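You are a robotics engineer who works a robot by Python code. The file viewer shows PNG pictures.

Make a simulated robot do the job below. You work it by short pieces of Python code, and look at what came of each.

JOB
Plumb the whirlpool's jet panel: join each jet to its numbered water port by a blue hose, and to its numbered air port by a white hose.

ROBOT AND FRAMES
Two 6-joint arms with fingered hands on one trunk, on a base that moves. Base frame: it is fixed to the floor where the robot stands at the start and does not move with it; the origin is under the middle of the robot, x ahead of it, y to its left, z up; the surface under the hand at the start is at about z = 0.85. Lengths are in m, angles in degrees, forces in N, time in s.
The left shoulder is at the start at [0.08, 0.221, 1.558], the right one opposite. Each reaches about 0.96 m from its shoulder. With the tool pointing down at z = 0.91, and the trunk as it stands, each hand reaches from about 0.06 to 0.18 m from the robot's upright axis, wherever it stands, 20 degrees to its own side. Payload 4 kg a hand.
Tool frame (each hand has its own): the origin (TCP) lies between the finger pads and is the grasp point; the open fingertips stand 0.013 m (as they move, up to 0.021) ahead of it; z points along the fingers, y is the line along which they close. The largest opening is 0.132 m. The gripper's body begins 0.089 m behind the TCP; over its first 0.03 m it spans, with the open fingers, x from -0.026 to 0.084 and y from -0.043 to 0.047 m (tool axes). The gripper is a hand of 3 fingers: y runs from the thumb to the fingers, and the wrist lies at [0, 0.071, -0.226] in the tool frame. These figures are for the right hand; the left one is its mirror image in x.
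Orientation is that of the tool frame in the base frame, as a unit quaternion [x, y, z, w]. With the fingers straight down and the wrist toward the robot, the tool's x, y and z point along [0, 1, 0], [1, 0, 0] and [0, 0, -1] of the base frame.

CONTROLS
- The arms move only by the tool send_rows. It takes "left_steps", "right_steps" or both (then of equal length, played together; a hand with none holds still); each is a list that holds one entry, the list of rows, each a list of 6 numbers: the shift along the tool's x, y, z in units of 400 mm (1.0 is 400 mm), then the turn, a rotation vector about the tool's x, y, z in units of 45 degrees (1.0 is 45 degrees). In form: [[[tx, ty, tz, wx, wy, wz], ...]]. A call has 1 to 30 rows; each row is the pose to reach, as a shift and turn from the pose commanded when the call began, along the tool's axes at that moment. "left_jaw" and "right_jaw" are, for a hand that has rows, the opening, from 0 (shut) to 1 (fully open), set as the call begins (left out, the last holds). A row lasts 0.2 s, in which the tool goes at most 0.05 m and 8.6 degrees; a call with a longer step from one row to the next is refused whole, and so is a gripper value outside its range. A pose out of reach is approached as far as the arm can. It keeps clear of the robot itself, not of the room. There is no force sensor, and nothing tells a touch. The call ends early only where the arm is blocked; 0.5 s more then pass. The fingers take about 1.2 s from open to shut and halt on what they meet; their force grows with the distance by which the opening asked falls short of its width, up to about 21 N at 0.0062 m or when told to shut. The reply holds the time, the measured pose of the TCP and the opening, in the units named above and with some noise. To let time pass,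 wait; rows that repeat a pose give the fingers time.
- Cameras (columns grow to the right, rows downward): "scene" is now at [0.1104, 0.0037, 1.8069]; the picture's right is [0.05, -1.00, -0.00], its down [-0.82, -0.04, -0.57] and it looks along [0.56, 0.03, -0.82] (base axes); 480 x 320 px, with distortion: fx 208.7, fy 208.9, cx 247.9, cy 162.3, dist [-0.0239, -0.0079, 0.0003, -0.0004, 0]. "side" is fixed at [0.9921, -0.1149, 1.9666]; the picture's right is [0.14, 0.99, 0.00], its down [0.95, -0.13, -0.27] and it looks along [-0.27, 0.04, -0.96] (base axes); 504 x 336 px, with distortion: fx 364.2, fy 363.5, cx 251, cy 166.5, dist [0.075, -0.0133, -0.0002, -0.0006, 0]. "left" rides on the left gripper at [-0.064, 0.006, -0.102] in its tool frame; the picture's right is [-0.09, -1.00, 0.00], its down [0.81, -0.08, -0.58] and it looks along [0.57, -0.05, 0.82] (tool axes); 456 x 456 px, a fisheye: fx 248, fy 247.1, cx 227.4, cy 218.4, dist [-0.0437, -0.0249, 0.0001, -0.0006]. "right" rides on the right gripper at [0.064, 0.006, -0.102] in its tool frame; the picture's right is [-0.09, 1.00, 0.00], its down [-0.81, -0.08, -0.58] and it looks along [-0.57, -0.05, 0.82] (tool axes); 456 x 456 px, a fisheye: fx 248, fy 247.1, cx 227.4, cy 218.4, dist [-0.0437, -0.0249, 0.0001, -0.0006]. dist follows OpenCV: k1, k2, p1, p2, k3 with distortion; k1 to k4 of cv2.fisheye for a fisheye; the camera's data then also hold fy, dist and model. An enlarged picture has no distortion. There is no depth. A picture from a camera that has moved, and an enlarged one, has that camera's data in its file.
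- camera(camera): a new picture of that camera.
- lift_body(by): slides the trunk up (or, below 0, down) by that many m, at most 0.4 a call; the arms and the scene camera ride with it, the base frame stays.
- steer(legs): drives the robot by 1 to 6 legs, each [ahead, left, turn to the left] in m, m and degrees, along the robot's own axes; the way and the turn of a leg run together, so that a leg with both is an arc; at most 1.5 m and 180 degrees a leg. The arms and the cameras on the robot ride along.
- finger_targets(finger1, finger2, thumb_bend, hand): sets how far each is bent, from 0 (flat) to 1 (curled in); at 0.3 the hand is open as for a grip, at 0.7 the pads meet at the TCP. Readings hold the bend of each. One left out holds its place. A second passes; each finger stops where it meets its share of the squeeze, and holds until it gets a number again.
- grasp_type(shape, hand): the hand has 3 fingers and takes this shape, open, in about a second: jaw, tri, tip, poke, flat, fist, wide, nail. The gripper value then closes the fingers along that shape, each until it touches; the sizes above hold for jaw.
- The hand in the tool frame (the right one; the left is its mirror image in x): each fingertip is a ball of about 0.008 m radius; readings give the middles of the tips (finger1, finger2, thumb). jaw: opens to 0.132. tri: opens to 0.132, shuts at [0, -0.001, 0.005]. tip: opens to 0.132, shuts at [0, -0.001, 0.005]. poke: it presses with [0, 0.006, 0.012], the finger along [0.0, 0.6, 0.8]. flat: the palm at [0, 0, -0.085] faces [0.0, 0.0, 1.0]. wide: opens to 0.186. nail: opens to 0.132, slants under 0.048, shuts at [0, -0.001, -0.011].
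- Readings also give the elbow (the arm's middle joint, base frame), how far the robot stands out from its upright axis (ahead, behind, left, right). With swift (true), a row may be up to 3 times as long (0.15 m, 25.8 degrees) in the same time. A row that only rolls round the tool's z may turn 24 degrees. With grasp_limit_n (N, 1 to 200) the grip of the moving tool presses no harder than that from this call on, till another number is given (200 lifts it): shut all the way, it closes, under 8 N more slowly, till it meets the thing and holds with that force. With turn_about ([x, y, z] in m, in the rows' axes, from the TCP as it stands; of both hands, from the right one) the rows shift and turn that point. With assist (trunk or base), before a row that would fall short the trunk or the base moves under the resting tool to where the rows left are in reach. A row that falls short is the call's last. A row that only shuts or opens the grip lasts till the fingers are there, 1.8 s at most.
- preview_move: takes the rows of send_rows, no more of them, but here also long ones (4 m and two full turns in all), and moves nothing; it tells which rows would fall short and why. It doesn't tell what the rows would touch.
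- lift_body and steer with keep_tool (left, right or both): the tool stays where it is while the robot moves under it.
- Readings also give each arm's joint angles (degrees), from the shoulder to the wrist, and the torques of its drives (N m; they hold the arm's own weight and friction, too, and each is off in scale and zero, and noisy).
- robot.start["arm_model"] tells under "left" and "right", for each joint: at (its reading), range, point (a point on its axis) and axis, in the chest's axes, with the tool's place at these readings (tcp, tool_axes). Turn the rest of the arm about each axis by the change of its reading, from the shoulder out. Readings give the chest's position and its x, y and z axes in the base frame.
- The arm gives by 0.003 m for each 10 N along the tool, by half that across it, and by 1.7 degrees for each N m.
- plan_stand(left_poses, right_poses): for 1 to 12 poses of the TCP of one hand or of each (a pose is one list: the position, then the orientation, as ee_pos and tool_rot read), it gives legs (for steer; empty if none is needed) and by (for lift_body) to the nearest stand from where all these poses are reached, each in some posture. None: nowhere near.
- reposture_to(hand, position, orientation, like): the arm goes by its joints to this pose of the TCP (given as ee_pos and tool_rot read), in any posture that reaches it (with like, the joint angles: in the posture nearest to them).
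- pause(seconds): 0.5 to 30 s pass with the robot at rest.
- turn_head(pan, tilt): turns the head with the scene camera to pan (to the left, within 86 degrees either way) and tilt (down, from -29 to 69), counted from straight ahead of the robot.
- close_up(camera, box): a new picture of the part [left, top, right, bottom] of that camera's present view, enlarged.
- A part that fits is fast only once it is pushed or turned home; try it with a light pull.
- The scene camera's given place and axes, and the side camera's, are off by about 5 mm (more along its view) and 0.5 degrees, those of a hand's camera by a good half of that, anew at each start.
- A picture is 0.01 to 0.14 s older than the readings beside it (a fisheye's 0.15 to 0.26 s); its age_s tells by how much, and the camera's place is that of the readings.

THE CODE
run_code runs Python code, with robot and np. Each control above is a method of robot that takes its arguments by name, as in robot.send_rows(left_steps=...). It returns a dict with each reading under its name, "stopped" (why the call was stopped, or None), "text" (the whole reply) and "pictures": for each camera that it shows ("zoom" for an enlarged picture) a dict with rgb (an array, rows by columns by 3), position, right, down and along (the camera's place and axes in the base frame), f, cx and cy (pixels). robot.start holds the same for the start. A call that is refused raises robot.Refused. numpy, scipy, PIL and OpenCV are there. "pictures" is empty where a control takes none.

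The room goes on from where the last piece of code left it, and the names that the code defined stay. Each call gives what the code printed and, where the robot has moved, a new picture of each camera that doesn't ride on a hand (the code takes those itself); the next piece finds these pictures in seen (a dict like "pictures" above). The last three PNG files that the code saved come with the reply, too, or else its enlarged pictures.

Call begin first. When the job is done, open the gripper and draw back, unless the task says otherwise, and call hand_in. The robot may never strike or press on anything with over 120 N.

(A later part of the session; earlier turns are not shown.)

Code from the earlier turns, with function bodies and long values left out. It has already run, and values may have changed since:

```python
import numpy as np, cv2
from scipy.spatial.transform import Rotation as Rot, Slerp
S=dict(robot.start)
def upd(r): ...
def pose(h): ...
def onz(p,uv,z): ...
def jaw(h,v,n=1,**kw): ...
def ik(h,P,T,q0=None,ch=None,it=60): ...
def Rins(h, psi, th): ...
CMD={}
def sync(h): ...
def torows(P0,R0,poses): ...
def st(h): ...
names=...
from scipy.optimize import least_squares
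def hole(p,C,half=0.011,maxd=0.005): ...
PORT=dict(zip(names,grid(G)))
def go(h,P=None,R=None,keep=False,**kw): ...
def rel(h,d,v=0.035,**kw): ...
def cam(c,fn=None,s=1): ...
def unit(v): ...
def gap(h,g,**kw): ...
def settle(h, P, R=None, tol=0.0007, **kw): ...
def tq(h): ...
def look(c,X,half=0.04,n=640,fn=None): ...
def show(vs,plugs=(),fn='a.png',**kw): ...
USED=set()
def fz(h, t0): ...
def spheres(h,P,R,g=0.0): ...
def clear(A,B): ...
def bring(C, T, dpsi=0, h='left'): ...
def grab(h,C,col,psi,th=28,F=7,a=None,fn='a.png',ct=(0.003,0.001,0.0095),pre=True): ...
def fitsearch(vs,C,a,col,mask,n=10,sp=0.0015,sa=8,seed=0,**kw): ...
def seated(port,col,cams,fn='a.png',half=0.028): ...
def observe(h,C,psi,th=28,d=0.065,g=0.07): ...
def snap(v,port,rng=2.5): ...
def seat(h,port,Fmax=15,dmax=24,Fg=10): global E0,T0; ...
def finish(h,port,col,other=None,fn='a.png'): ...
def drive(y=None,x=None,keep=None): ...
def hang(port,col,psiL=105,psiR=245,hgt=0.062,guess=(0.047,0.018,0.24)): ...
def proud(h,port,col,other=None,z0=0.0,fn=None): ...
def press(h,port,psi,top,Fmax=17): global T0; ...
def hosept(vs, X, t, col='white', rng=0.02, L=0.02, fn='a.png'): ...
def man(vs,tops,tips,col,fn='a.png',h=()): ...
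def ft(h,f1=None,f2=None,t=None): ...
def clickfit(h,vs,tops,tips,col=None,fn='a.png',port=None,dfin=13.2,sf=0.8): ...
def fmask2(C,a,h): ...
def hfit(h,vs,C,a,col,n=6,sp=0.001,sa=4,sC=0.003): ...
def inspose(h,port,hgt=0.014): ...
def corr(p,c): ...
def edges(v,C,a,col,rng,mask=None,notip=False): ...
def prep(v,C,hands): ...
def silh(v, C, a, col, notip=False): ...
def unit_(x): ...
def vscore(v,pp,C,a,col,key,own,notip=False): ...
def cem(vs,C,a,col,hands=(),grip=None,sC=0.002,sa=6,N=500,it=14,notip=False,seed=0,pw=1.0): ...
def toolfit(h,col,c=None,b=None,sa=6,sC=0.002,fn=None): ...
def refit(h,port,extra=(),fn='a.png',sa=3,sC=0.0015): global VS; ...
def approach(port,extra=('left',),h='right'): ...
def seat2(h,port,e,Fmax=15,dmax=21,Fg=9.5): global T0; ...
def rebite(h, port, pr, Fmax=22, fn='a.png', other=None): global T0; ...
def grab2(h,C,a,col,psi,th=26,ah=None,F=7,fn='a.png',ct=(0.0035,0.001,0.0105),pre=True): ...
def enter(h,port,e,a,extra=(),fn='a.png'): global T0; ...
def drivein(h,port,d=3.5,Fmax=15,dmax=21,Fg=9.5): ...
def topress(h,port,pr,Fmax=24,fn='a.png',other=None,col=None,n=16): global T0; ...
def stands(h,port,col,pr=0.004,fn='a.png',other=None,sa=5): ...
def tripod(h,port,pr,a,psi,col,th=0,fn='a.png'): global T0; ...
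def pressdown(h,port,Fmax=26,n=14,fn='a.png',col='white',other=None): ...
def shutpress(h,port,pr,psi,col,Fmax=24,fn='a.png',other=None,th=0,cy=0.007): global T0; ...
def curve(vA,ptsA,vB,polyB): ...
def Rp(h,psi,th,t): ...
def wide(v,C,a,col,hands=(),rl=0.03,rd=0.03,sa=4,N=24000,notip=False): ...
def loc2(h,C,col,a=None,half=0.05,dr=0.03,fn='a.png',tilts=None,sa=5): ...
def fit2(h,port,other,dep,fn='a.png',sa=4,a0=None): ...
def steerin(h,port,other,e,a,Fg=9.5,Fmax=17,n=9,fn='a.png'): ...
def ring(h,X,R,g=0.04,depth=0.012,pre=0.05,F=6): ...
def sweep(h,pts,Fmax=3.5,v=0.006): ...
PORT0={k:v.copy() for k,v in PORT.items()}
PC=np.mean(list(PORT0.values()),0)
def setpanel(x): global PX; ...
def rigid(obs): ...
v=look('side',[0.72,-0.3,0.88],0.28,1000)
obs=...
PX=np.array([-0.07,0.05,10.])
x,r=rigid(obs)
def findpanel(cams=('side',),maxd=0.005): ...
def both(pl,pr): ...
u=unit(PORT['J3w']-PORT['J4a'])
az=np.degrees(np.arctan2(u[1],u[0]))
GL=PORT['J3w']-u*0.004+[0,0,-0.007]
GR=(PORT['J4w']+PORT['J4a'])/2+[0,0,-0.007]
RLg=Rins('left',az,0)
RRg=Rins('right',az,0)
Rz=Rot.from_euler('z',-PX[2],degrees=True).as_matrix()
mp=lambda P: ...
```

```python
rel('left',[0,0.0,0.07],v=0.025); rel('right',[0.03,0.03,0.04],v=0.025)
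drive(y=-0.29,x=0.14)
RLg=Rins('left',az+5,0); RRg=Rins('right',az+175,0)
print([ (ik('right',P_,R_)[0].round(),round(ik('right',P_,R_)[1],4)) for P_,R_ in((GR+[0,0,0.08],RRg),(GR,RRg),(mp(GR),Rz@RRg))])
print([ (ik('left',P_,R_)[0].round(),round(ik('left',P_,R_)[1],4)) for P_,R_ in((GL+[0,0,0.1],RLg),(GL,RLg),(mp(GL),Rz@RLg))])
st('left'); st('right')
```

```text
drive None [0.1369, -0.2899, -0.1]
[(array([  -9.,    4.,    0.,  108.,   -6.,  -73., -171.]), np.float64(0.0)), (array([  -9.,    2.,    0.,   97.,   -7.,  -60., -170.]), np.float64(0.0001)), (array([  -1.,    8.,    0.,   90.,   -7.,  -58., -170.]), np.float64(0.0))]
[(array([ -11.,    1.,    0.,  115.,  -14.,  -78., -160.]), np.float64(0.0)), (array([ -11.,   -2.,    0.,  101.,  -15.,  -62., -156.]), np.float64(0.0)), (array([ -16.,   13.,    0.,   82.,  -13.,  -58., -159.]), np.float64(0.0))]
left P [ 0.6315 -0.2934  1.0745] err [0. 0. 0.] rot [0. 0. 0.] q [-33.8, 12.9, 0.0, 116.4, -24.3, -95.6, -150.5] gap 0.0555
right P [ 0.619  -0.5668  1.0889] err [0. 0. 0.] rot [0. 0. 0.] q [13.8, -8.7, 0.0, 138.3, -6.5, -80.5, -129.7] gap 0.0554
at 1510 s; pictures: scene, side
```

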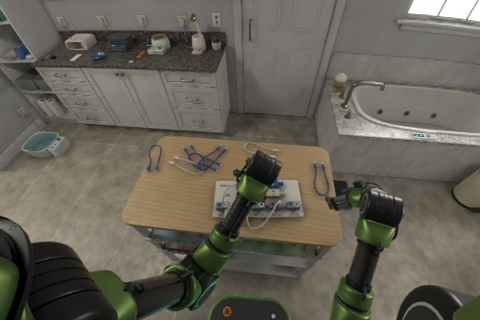

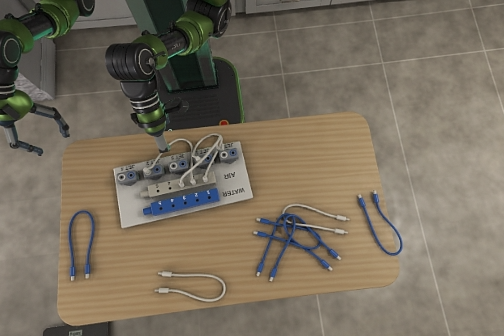

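```python
RRg=Rins('right',az+170,0)
go('left',GL+[0,0.015,0.17],RLg,v=0.025); go('left',GL+[0,0.015,0.08],RLg,v=0.02); go('right',GR+[0,0,0.1],RRg,v=0.02,w=6)
settle('left',GL+[0,0.004,0.035],RLg,v=0.012); settle('right',GR+[0,0,0.035],RRg,v=0.012); st('left'); st('right')
show([look('left',GL,0.06),look('right',GR,0.06)],pts=[GL,GR,PORT['J3w'],PORT['J4a']])
```

```text
left P [ 0.6496 -0.1267  0.923 ] err [-0.5955 -0.0598  0.1128] rot [-0.4  0.3 -0.2] q [-10.7, -1.8, 0.0, 107.5, -13.9, -68.4, -158.2] gap 0.0555
right P [ 0.6785 -0.4514  0.923 ] err [-0.6741 -0.0664  0.1128] rot [-0.1  0.1  0.1] q [-9.8, 2.3, 0.0, 102.8, -10.1, -66.1, -164.9] gap 0.0554
at 1523 s; pictures: scene, side, a.png
```

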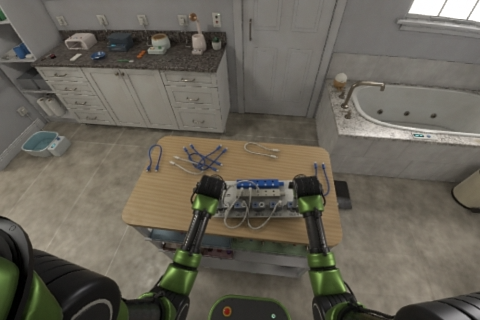

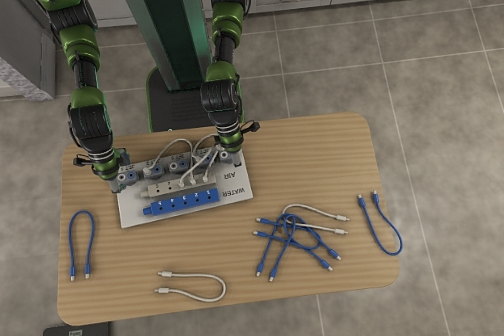

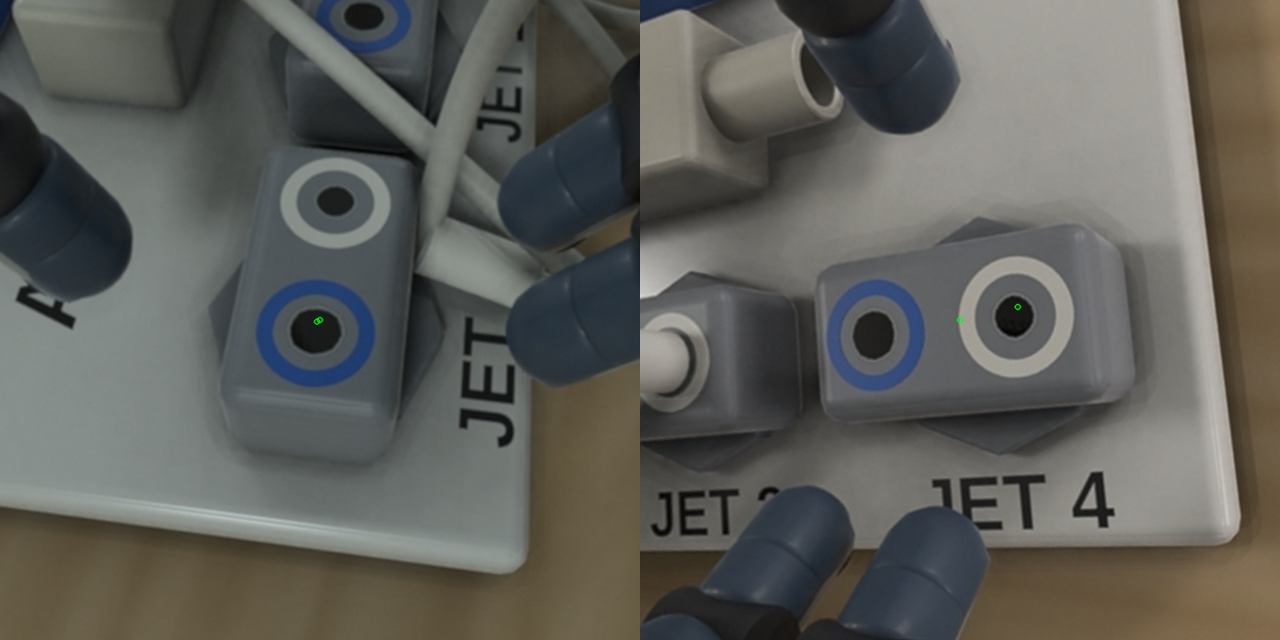

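```python
gap('left',0.045,grasp_limit_n=10); gap('right',0.045,grasp_limit_n=10)
settle('left',GL+[-0.001,0.003,0.002],RLg,v=0.006); settle('right',GR+[-0.001,0,0.002],RRg,v=0.006)
jaw('left',0,n=5,grasp_limit_n=16); jaw('right',0,n=5,grasp_limit_n=16); print(S['left_fingertips'],S['right_fingertips'])
sync('left'); sync('right'); G0={h:CMD[h] for h in('left','right')}; PXs=PX.copy(); TQ={h:tq(h) for h in G0}
def gp(h,s):
    Rs=Rot.from_euler('z',-PXs[2]*s,degrees=True).as_matrix(); c=PC+[PXs[0],PXs[1],0]
    return c-np.array([PXs[0],PXs[1],0])*s+Rs@(G0[h][0]-c),Rs@G0[h][1]
def slide(s0,s1):
    ss=np.linspace(s0,s1,int(abs(s1-s0)*33)+2)[1:]
    both([gp('left',s) for s in ss],[gp('right',s) for s in ss]); print(s1,fz('left',TQ['left']),fz('right',TQ['right']),((pose('left')[0]-CMD['left'][0])*1000).round(1),((pose('right')[0]-CMD['right'][0])*1000).round(1))
slide(0,0.1); slide(0.1,0.2)
show([look('left',pose('left')[0],0.06),look('right',pose('right')[0],0.06)])
```

```text
[[-0.0118, 0.0198, 0.0046], [0.0116, 0.0216, 0.0054], [0.0, -0.0225, 0.0042]] [[0.012, 0.0193, 0.0053], [-0.0117, 0.0219, 0.0043], [-0.0005, -0.0237, 0.0042]]
0.1 [-6.7  5.4  0.5] [-1.7  5.8  0.1] [-4.1  3.5 -1.1] [-3.7  3.   0.7]
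0.2 [-8.3  5.9  1.2] [-3.   6.3  0.4] [-3.8  2.3 -1.4] [-3.2  3.1  1.1]
at 1538 s; pictures: scene, side, a.png
```

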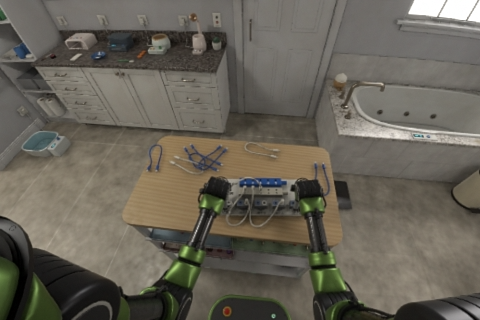

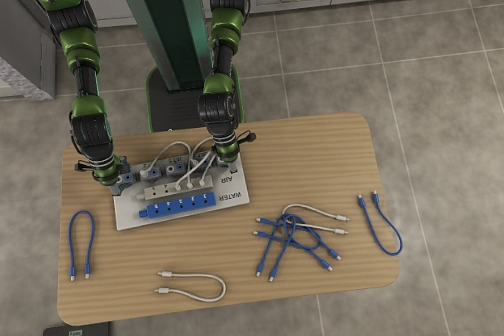

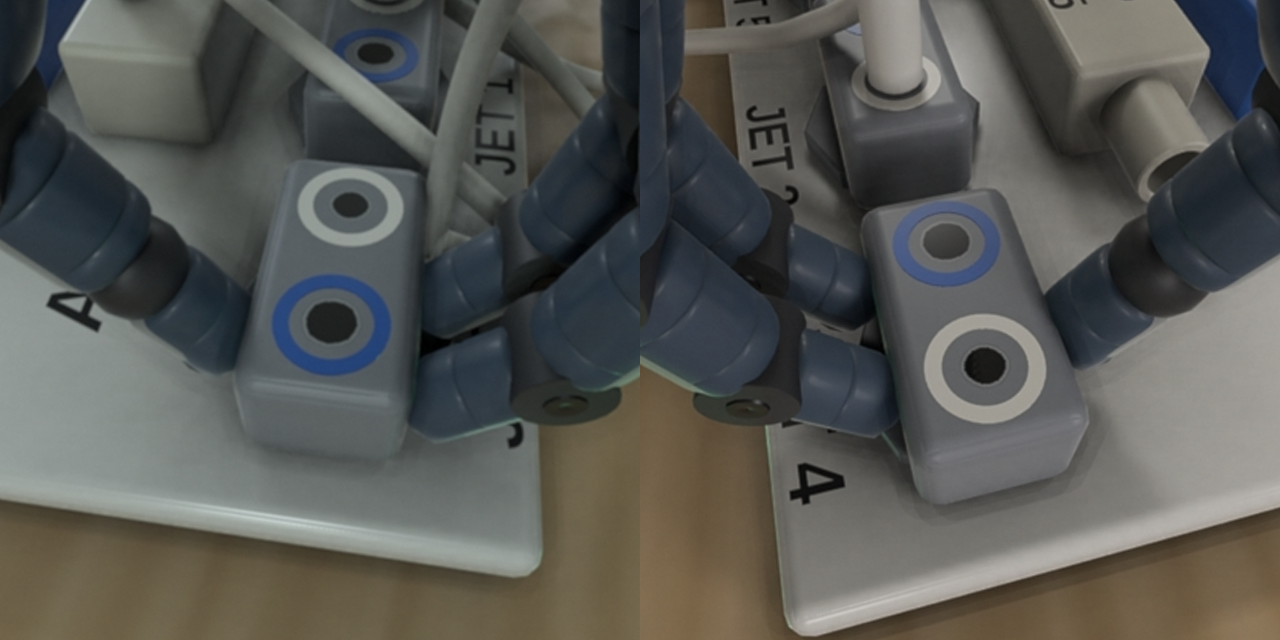

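```python
slide(0.2,0.6); slide(0.6,1.0); slide(1.0,0.97)
gap('left',0.05,grasp_limit_n=10); gap('right',0.05,grasp_limit_n=10); jaw('left',0.05/0.132,n=2)
sync('left'); sync('right')
rel('right',[0,0,0.05],v=0.008); TL0=tq('left')
for i in range(3): rel('left',[0,0.004,0.015],v=0.005); print(fz('left',TL0))
setpanel(PXs*0.05); 
show([look('left',pose('left')[0],0.07),look('right',pose('right')[0],0.07)])
```

```text
0.6 [-7.9  2.9 -0.3] [-2.   7.7 -1.5] [-4.   2.1 -0.6] [-3.4  3.2  0.4]
1.0 [-7.2  3.3 -3. ] [-3.1  7.5 -0.1] [-4.2  0.9 -1.2] [-4.2  3.4 -0.2]
0.97 [-1.7 -0.4 -5. ] [-2.4  5.5  1.2] [-2.2  0.7  0.2] [-2.9  1.5 -0.4]
[ 0.5  0.3 -0.9]
[ 0.5  0.2 -0.7]
[ 0.7  0.3 -1.9]
at 1554 s; pictures: scene, side, a.png
```

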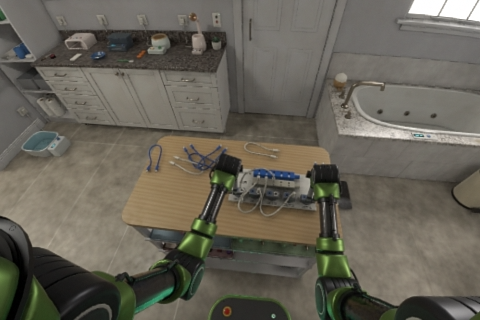

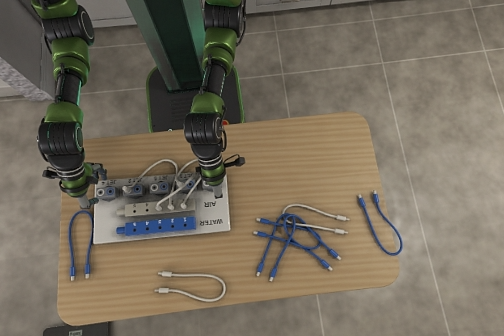

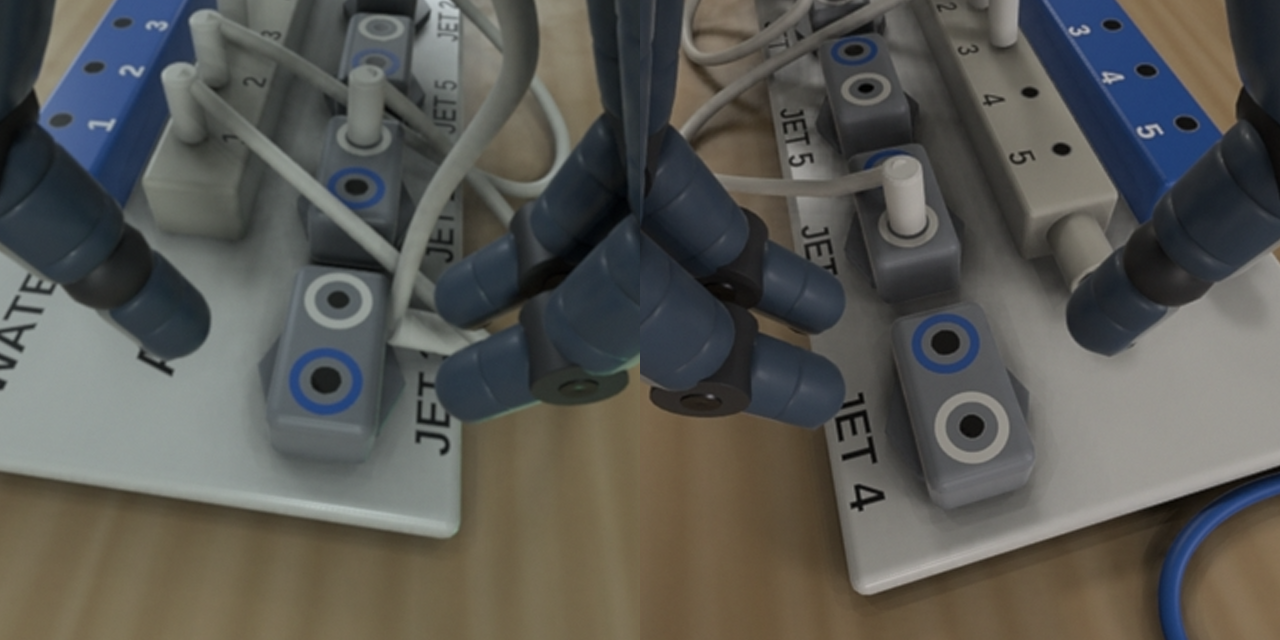

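```python
go('left',np.array([0.70,-0.11,0.99]),Rins('left',120,25),v=0.015); go('right',np.array([0.62,-0.47,1.02]),Rins('right',225,30),v=0.02); gap('right',0.1); gap('left',0.1)
v=look('side',[0.75,-0.36,0.9],0.22,1000,'b.png')
setpanel([-0.006,0.008,0.5]); findpanel(maxd=0.008); findpanel()
X=np.array([0.73,-0.27,0.94]); vs=[look('right',X,0.12),look('side',X,0.12),look('left',X,0.12)]; show(vs)
```

```text
panel [-0.004   0.0078  0.6203] 0.06 15 ['J4a', 'J4w', 'J2w', 'J5a', 'J5w', 'J1w', 'J3a', 'J3w', 'A5', 'A4', 'W5', 'W4', 'W3', 'W2', 'W1']
panel [-0.004   0.0078  0.6091] 0.06 15 ['J4a', 'J4w', 'J2w', 'J5a', 'J5w', 'J1w', 'J3a', 'J3w', 'A5', 'A4', 'W5', 'W4', 'W3', 'W2', 'W1']
at 1560 s; pictures: scene, side, b.png, a.png
```

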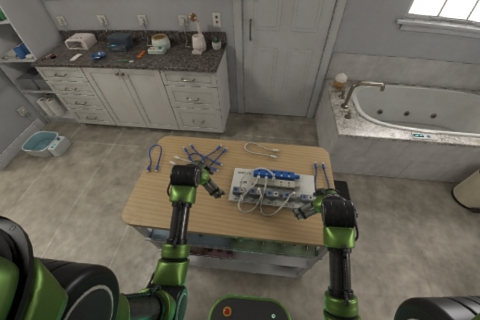

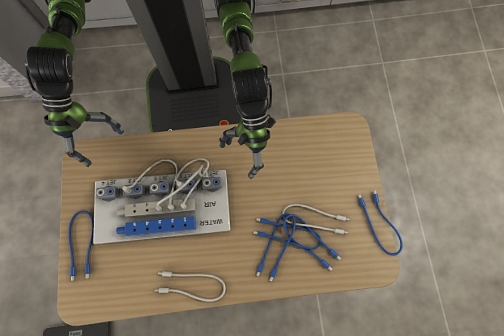

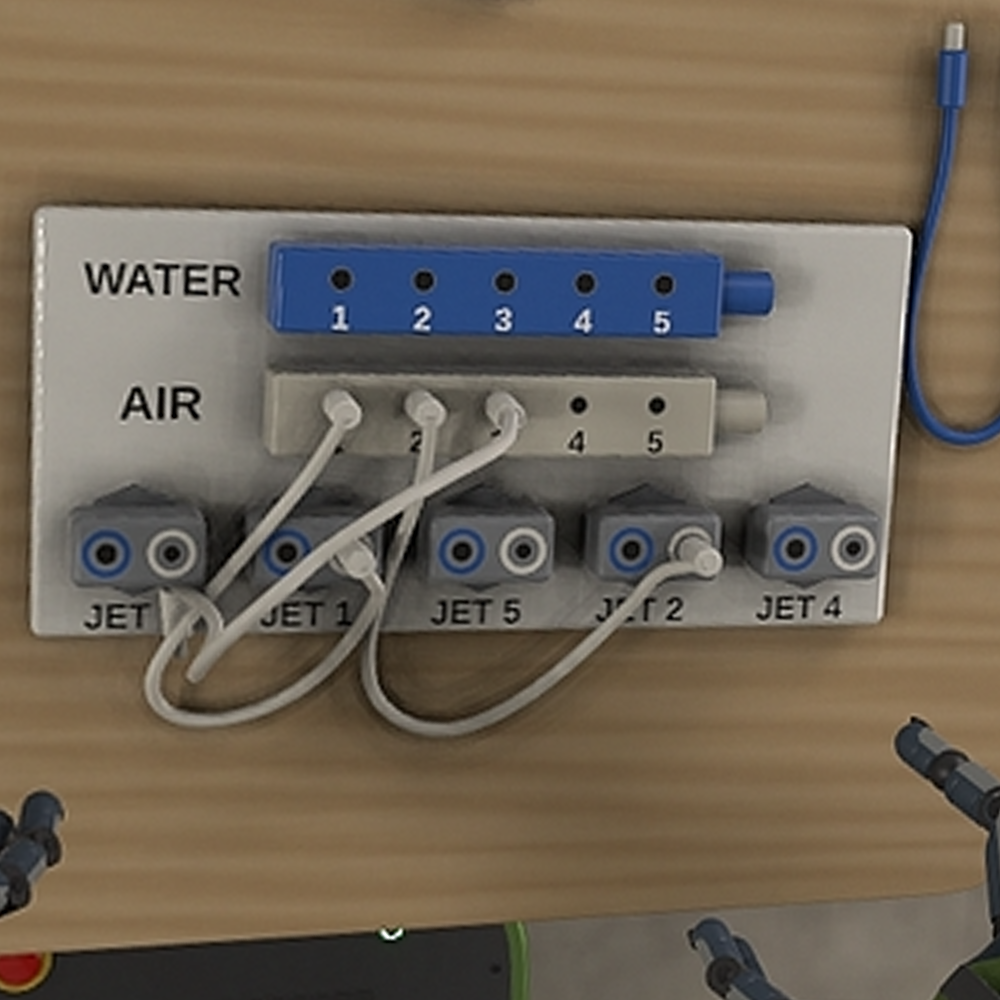

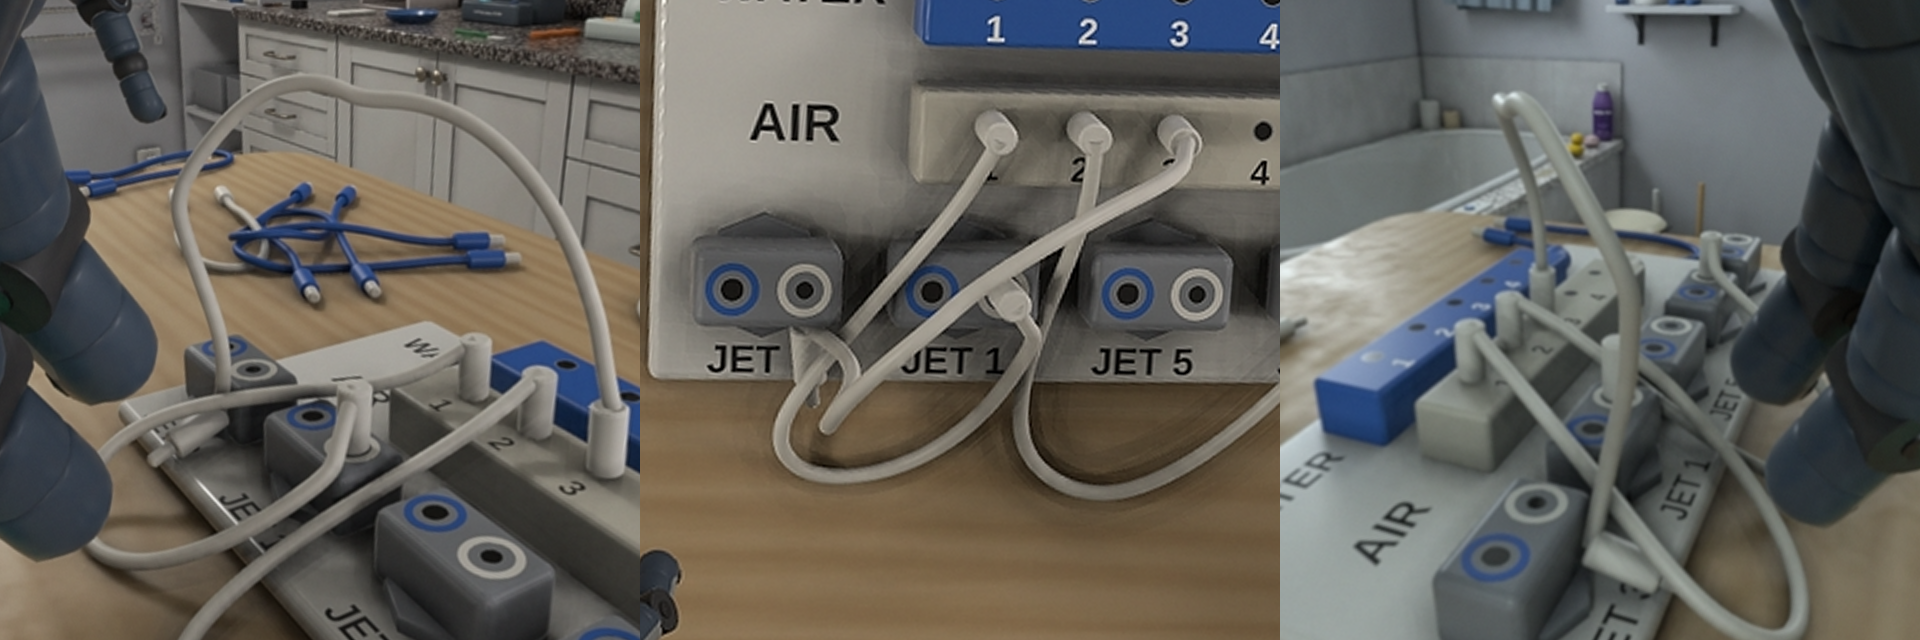

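```python
ptsA=[(224,400),(217,335),(198,270),(181,215),(190,165),(225,122),(270,90),(315,81),(360,96),(420,104),(490,135),(555,215),(600,330),(610,400)]
polyB=[(155,335),(190,342),(215,375),(205,400),(186,430),(220,385),(260,335),(320,285),(400,240),(480,203),(535,175),(548,140)]
H=curve(vs[0],ptsA[:4],vs[1],polyB[:5]); H2=curve(vs[0],ptsA[4:],vs[1],polyB[4:]); H=np.vstack([H,H2])
print(np.r_[0,np.cumsum(np.linalg.norm(np.diff(H,axis=0),axis=1))].round(3))
show(vs,pts=list(H))
```

```text
(224, 400) [ 0.711  -0.2263  0.8928] 1.0
(217, 335) [ 0.7071 -0.2312  0.9253] 0.0
(198, 270) [ 0.7034 -0.225   0.9518] 0.2
(181, 215) [ 0.7011 -0.2175  0.9727] 0.0
cum [0.    0.033 0.061 0.083]
(190, 165) [ 0.7069 -0.2161  0.9913] 0.0
(225, 122) [ 0.7201 -0.221   1.0071] 0.2
(270, 90) [ 0.7356 -0.2294  1.0187] 0.2
(315, 81) [ 0.7489 -0.2401  1.0223] 0.2
(360, 96) [ 0.759  -0.2545  1.0177] 0.2
(420, 104) [ 0.7708 -0.275   1.0166] 0.0
(490, 135) [ 0.7809 -0.3013  1.0087] 0.1
(555, 215) [ 0.7864 -0.3293  0.9856] 0.1
(600, 330) [ 0.7894 -0.351   0.95  ] 0.2
(610, 400) [ 0.7899 -0.3584  0.9262] 0.1
cum [0.    0.021 0.042 0.06  0.078 0.102 0.131 0.168 0.209 0.234]
[0.    0.033 0.061 0.083 0.102 0.124 0.145 0.162 0.18  0.204 0.233 0.27  0.312 0.337]
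at 1560 s; pictures: a.png
```

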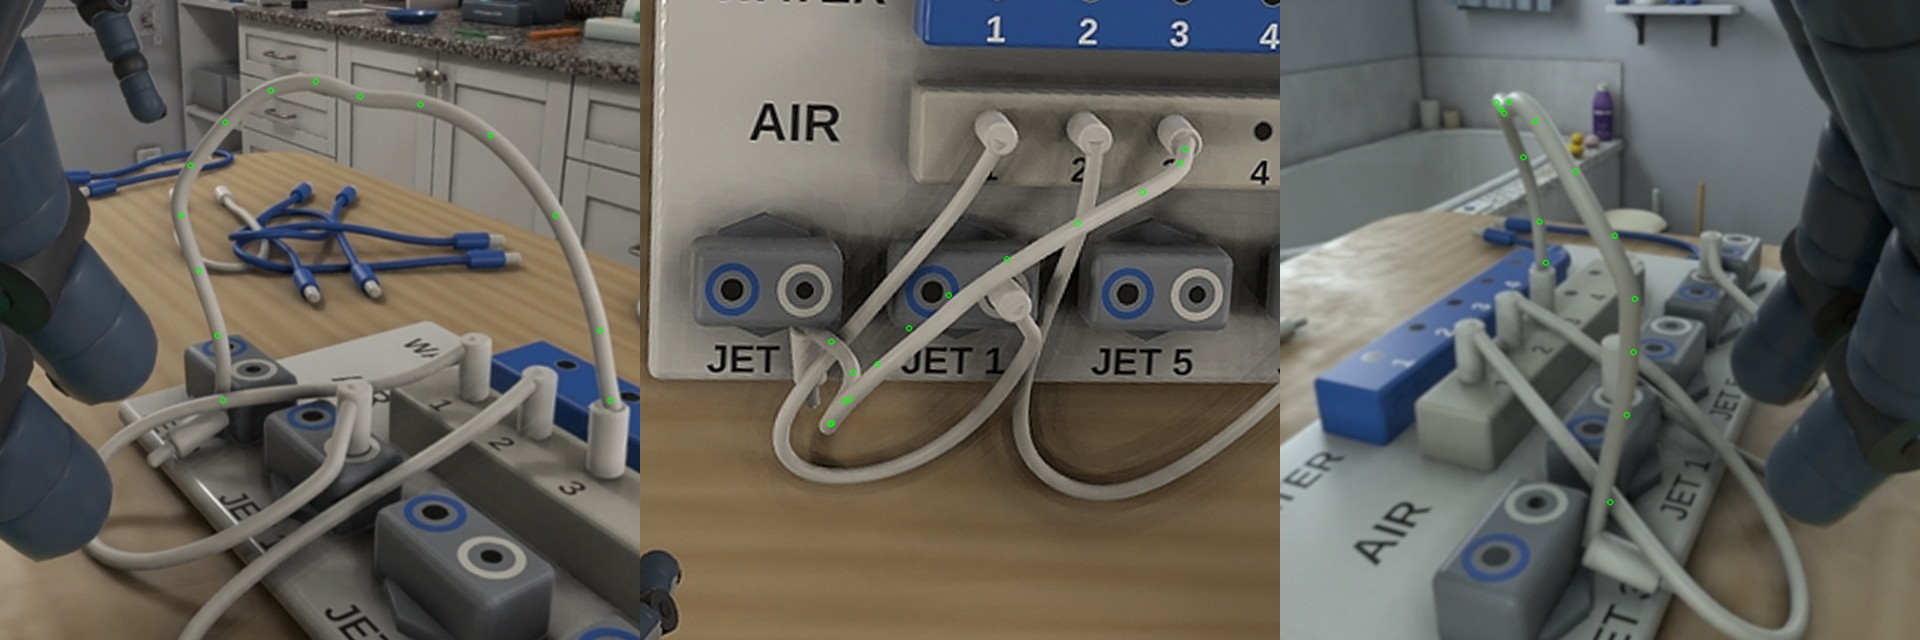

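```python
Xp=np.array([0.7095,-0.217,0.995]); t=unit([0.55,-0.2,0.8])
for psi in (285,295,305):
  for th in (-40,-50):
    R=Rins('right',psi,th); q,e=ik('right',Xp,R); print(psi,th,q.round(),round(e,4),(R.T@t).round(2))
go('left',np.array([0.72,0.08,1.06]),Rins('left',120,25),v=0.025)
```

```text
285 -40 [ -47.   31.    0.   66.  -51.  -77. -160.] 0.0 [ 0.78 -0.48 -0.4 ]
285 -50 [ -49.   34.    0.   55.  -60.  -78. -158.] 0.0 [ 0.84 -0.48 -0.26]
295 -40 [ -47.   26.    0.   74.  -47.  -72. -169.] 0.0 [ 0.84 -0.42 -0.35]
295 -50 [ -50.   28.    0.   66.  -57.  -72. -167.] 0.0 [ 0.89 -0.42 -0.2 ]
305 -40 [ -47.   21.    0.   81.  -42.  -67. -172.] 0.0393 [ 0.89 -0.34 -0.31]
305 -50 [ -50.   22.    0.   75.  -53.  -66. -172.] 0.0217 [ 0.93 -0.34 -0.15]
at 1562 s; pictures: scene, side
```

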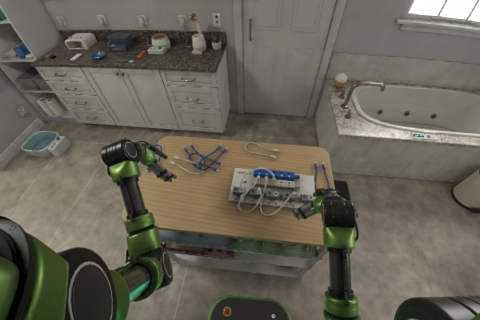

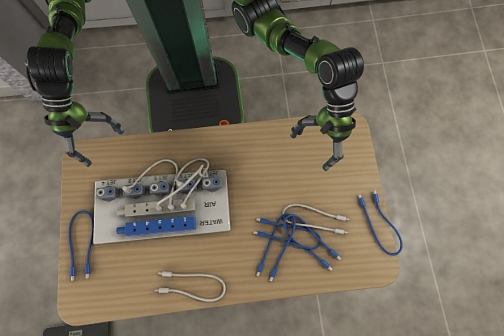

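```python
Ra=Rins('right',288,-50); Rb=Rp('right',288,-50,t); R=Ra@Rot.from_rotvec(0.6*Rot.from_matrix(Ra.T@Rb).as_rotvec()).as_matrix()
print(ik('right',Xp,R),(R.T@t).round(2),R[:,2],clear(spheres('right',Xp-R[:,2]*0.06,R,0.04),spheres('left',*pose('left'),0.1)))
gap('right',0.036,grasp_limit_n=10)
go('right',np.array([0.64,-0.38,1.10]),Rins('right',240,15),v=0.025)
go('right',np.array([0.68,-0.21,1.11]),Rins('right',262,-20),v=0.02,w=5)
go('right',Xp-R[:,2]*0.06+[0,0,0.015],R,v=0.015,w=5)
go('right',Xp-R[:,2]*0.025,R,v=0.012); st('right')
vs=[look('right',Xp,0.05),look('left',Xp,0.06),look('side',Xp,0.06)]; show(vs,pts=[Xp-t*0.01,Xp,Xp+t*0.01])
```

```text
(array([ -48.0179,   34.744 ,    0.    ,   56.9953,  -47.5597,  -78.1126, -172.    ]), np.float64(0.027856575382659475)) [ 0.94 -0.19 -0.27] [ 0.1642 -0.757  -0.6324] 0.061616501793475
Traceback (most recent call last):
  File "code217", line 6, in <module>
    go('right',Xp-R[:,2]*0.06+[0,0,0.015],R,v=0.015,w=5)
    ~~^^^^^^^^^^^^^^^^^^^^^^^^^^^^^^^^^^^^^^^^^^^^^^^^^^
  File "code17", line 5, in go
    return _go(h,P,R,**kw)
  File "code10", line 7, in go
    if not ok: raise Short('model says unreachable %s'%q.round())
               ^^^^^^^^^^^^^^^^^^^^^^^^^^^^^^^^^^^^^^^^^^^^^^^^^^
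Short: model says unreachable [ -50.   39.    0.   63.  -47.  -88. -172.]
at 1569 s; pictures: scene, side
```

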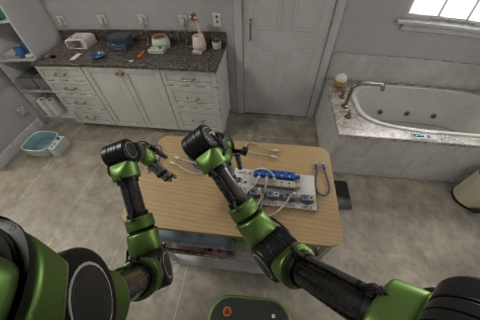

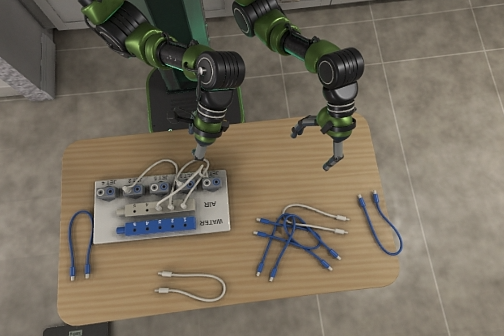

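```python
R=Rins('right',287,-53); print(ik('right',Xp,R),(R.T@t).round(2))
go('right',Xp-R[:,2]*0.06+[0,0,0.015],Rins('right',282,-50),v=0.015,w=5)
go('right',Xp-R[:,2]*0.025,R,v=0.012); st('right')
vs=[look('right',Xp,0.05),look('left',Xp,0.06),look('side',Xp,0.06)]; show(vs,pts=[Xp-t*0.01,Xp,Xp+t*0.01])
```

```text
(array([ -50.194 ,   33.5264,    0.    ,   54.9342,  -62.0788,  -77.3835, -159.016 ]), np.float64(3.828831834130644e-06)) [ 0.86 -0.47 -0.2 ]
right P [ 0.7029 -0.1995  1.0129] err [-0.7625 -1.5935  2.8546] rot [-0.   0.4 -0.1] q [-52.1, 34.7, 0.0, 56.1, -61.6, -80.3, -160.3] gap 0.0359
at 1573 s; pictures: scene, side, a.png
```

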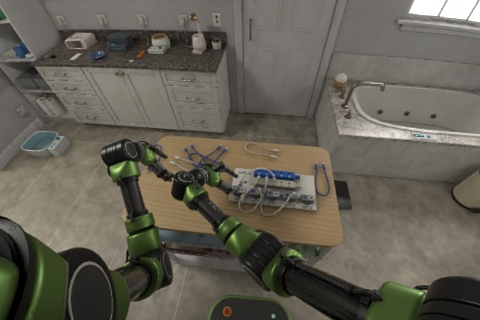

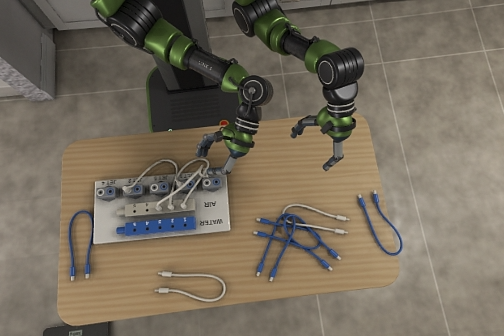

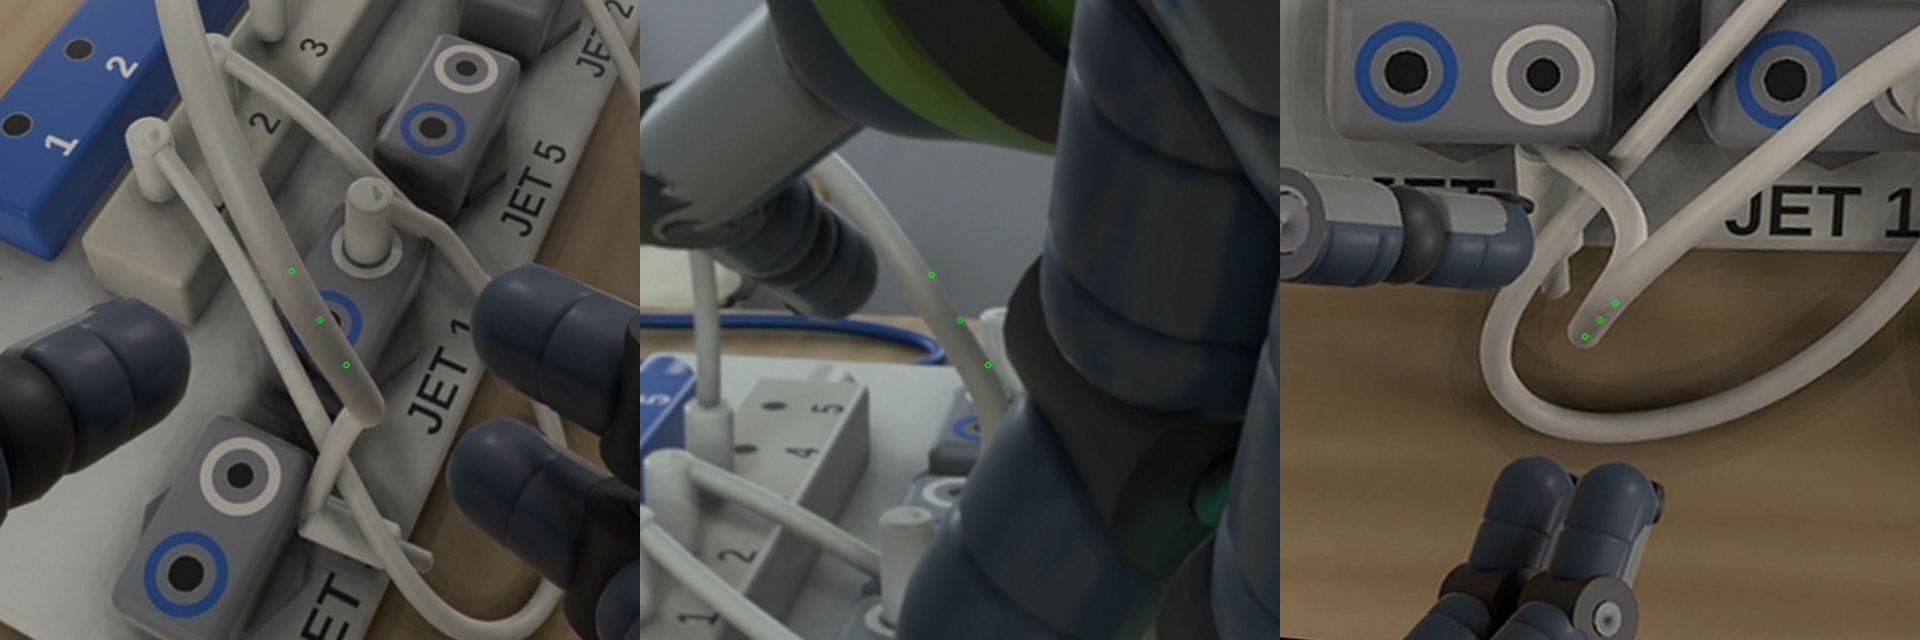

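```python
settle('right',Xp+[0.001,0,-0.001]-R@np.array([0,0,0.0005]),R,v=0.008)
jaw('right',0,n=8,grasp_limit_n=5); print(S['right_fingertips']); v0=look('right',Xp,0.04); TR0=tq('right')
for i in range(4):
    rel('right',[0.003,0.002,0.015],v=0.005); F=fz('right',TR0); print(F)
    if np.linalg.norm(F)>4: break
print(S['right_fingertips'])
show([v0,look('right',pose('right')[0],0.06),look('left',[0.72,-0.21,0.94],0.08)])
```

```text
[[0.012, 0.0071, 0.0067], [-0.0115, 0.011, 0.0067], [0.0004, -0.0103, 0.0054]]
[ 0.7 -0.5 -1.2]
[ 0.9 -0.9 -1.8]
[ 1.7 -2.1 -2.8]
[ 1.9 -2.9 -3.7]
[[0.0124, 0.0082, 0.0062], [-0.0115, 0.0099, 0.0072], [0.0, -0.0092, 0.005]]
at 1584 s; pictures: scene, side, a.png
```

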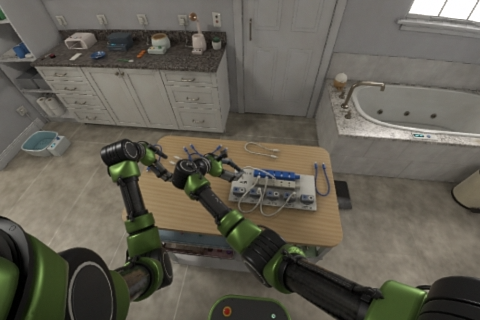

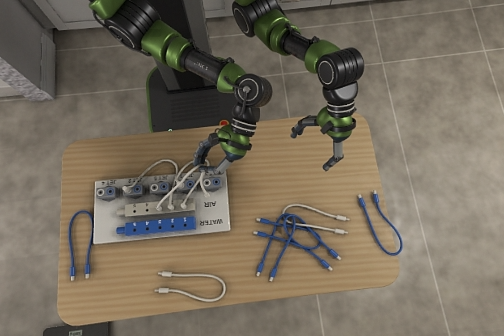

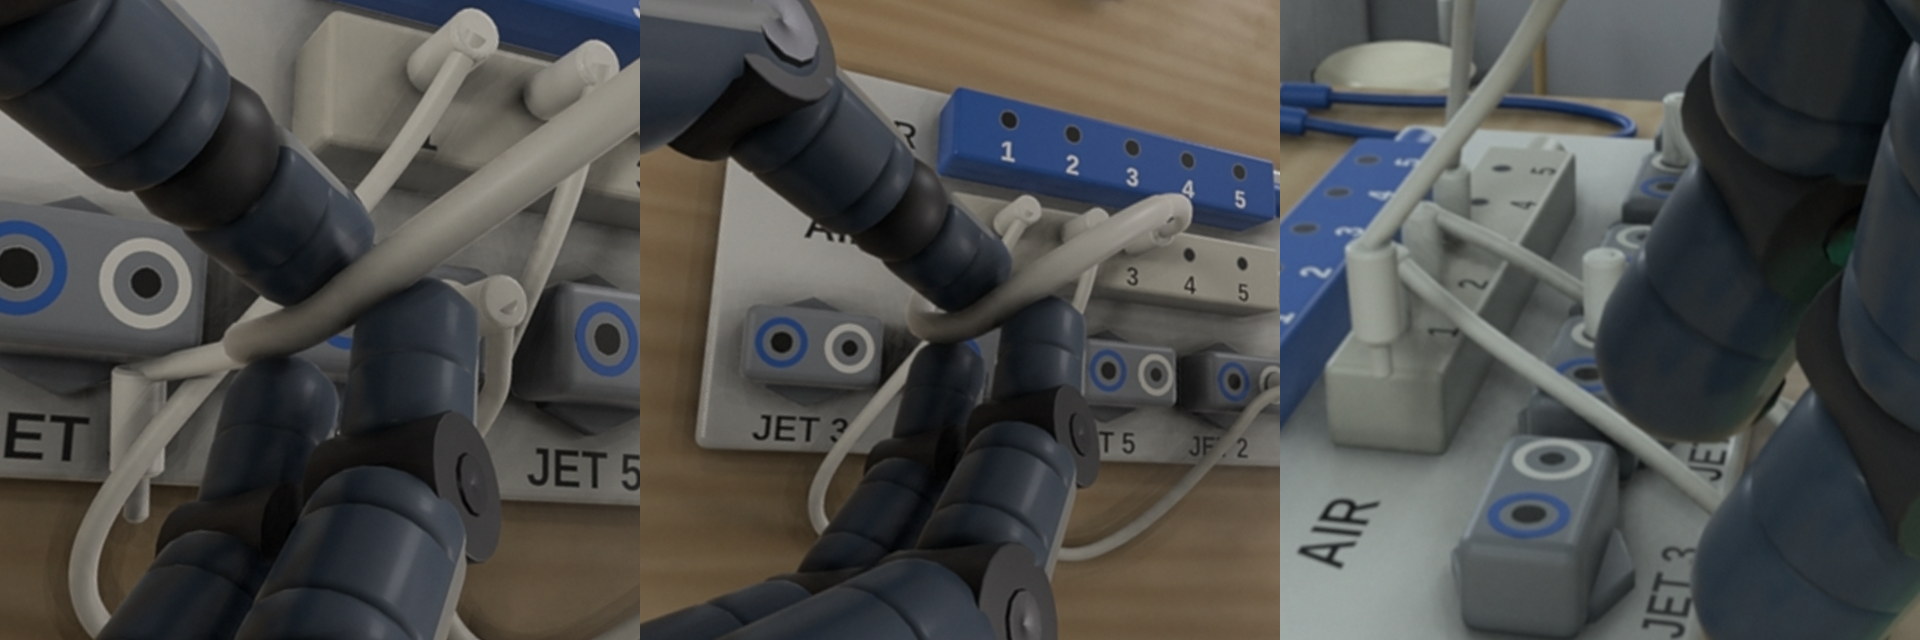

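```python
go('right',np.array([0.715,-0.235,1.065]),Rins('right',275,-25),v=0.01,w=3)
go('right',np.array([0.705,-0.27,1.06]),Rins('right',268,8),v=0.01,w=3); print(S['right_fingertips'])
T=PORT['J3a']+[0,0,0.06]
print([ik('left',T,Rins('left',p,26))[0].round() for p in (85,95,105)])
observe('left',T,100,th=26,d=0.085,g=0.08); upd(robot.pause(seconds=1.5))
show([look('left',T,0.07),look('side',T,0.1)])
```

```text
[[0.0127, 0.0068, 0.006], [-0.0115, 0.0099, 0.0072], [0.0, -0.0092, 0.005]]
[array([  -5.,   12.,    0.,   92.,   22.,  -63., -172.]), array([  -7.,    9.,    0.,   95.,   13.,  -60., -160.]), array([  -9.,    8.,    0.,   98.,    3.,  -59., -146.])]
at 1595 s; pictures: scene, side, a.png
```

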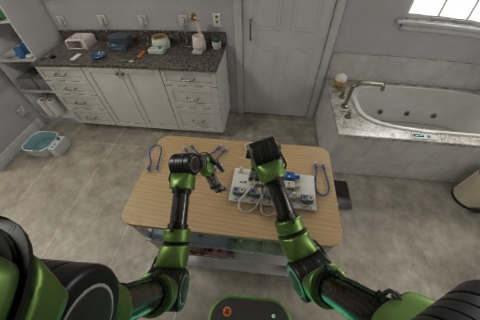

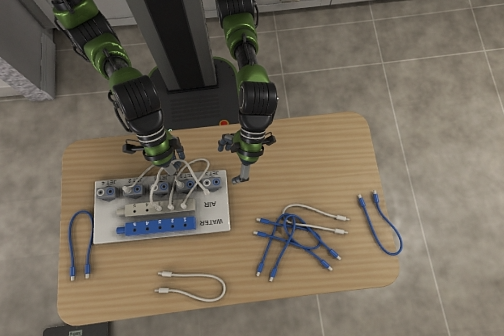

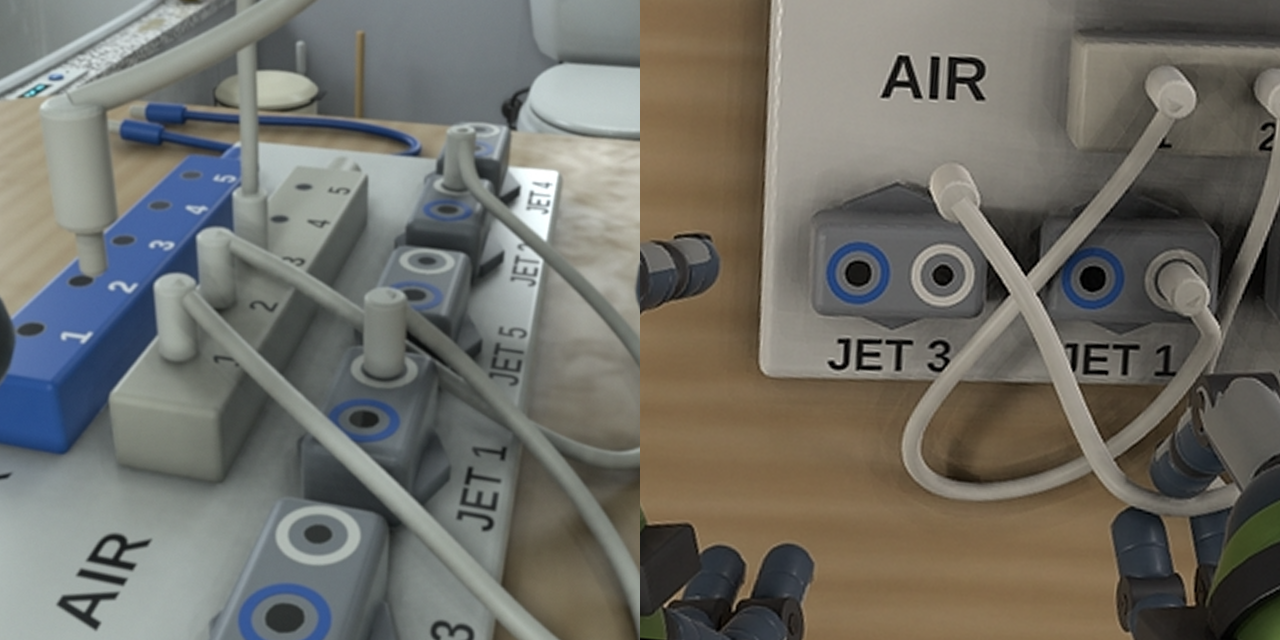

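```python
drive(y=-0.18,keep='both'); st('right')
P,R=pose('right'); R2=Rot.from_euler('y',22,degrees=True).as_matrix()@R; P2=np.array([0.705,-0.275,1.062]); print(R2[:,2],ik('right',P2,R2))
go('right',P2,R2,v=0.01,w=3); upd(robot.pause(seconds=1.5)); print(S['right_fingertips'])
print([ik('left',T,Rins('left',p,26))[0].round() for p in (65,72,80)])
C,a=loc2('left',np.array([0.745,-0.21,0.96]),'white',None,0.06,0.03); look('side',T,0.1,640,'b.png')
```

```text
drive None [0.138, -0.1781, -0.1]
right P [ 0.7046 -0.2711  1.0598] err [0. 0. 0.] rot [0. 0. 0.] q [-14.0, 13.3, 0.0, 112.6, -4.0, -85.3, -162.3] gap 0.0
[-0.3658  0.1438 -0.9195] (array([ -11.1203,   26.6265,    0.    ,   94.2623,    1.5806, -101.9078, -162.4826]), np.float64(9.671928690220824e-06))
[[0.0127, 0.0068, 0.006], [-0.0115, 0.0099, 0.0072], [0.0, -0.0092, 0.005]]
[array([ -15.,   21.,    0.,   80.,   29.,  -64., -172.]), array([ -16.,   18.,    0.,   83.,   24.,  -61., -172.]), array([ -17.,   16.,    0.,   86.,   17.,  -59., -166.])]
found 20.8 22.3 [ 0.7763 -0.2155  0.9827] [-0.014  0.02  -1.   ] [(113, 0.02)]
at 1603 s; pictures: scene, side, a.png, b.png
```

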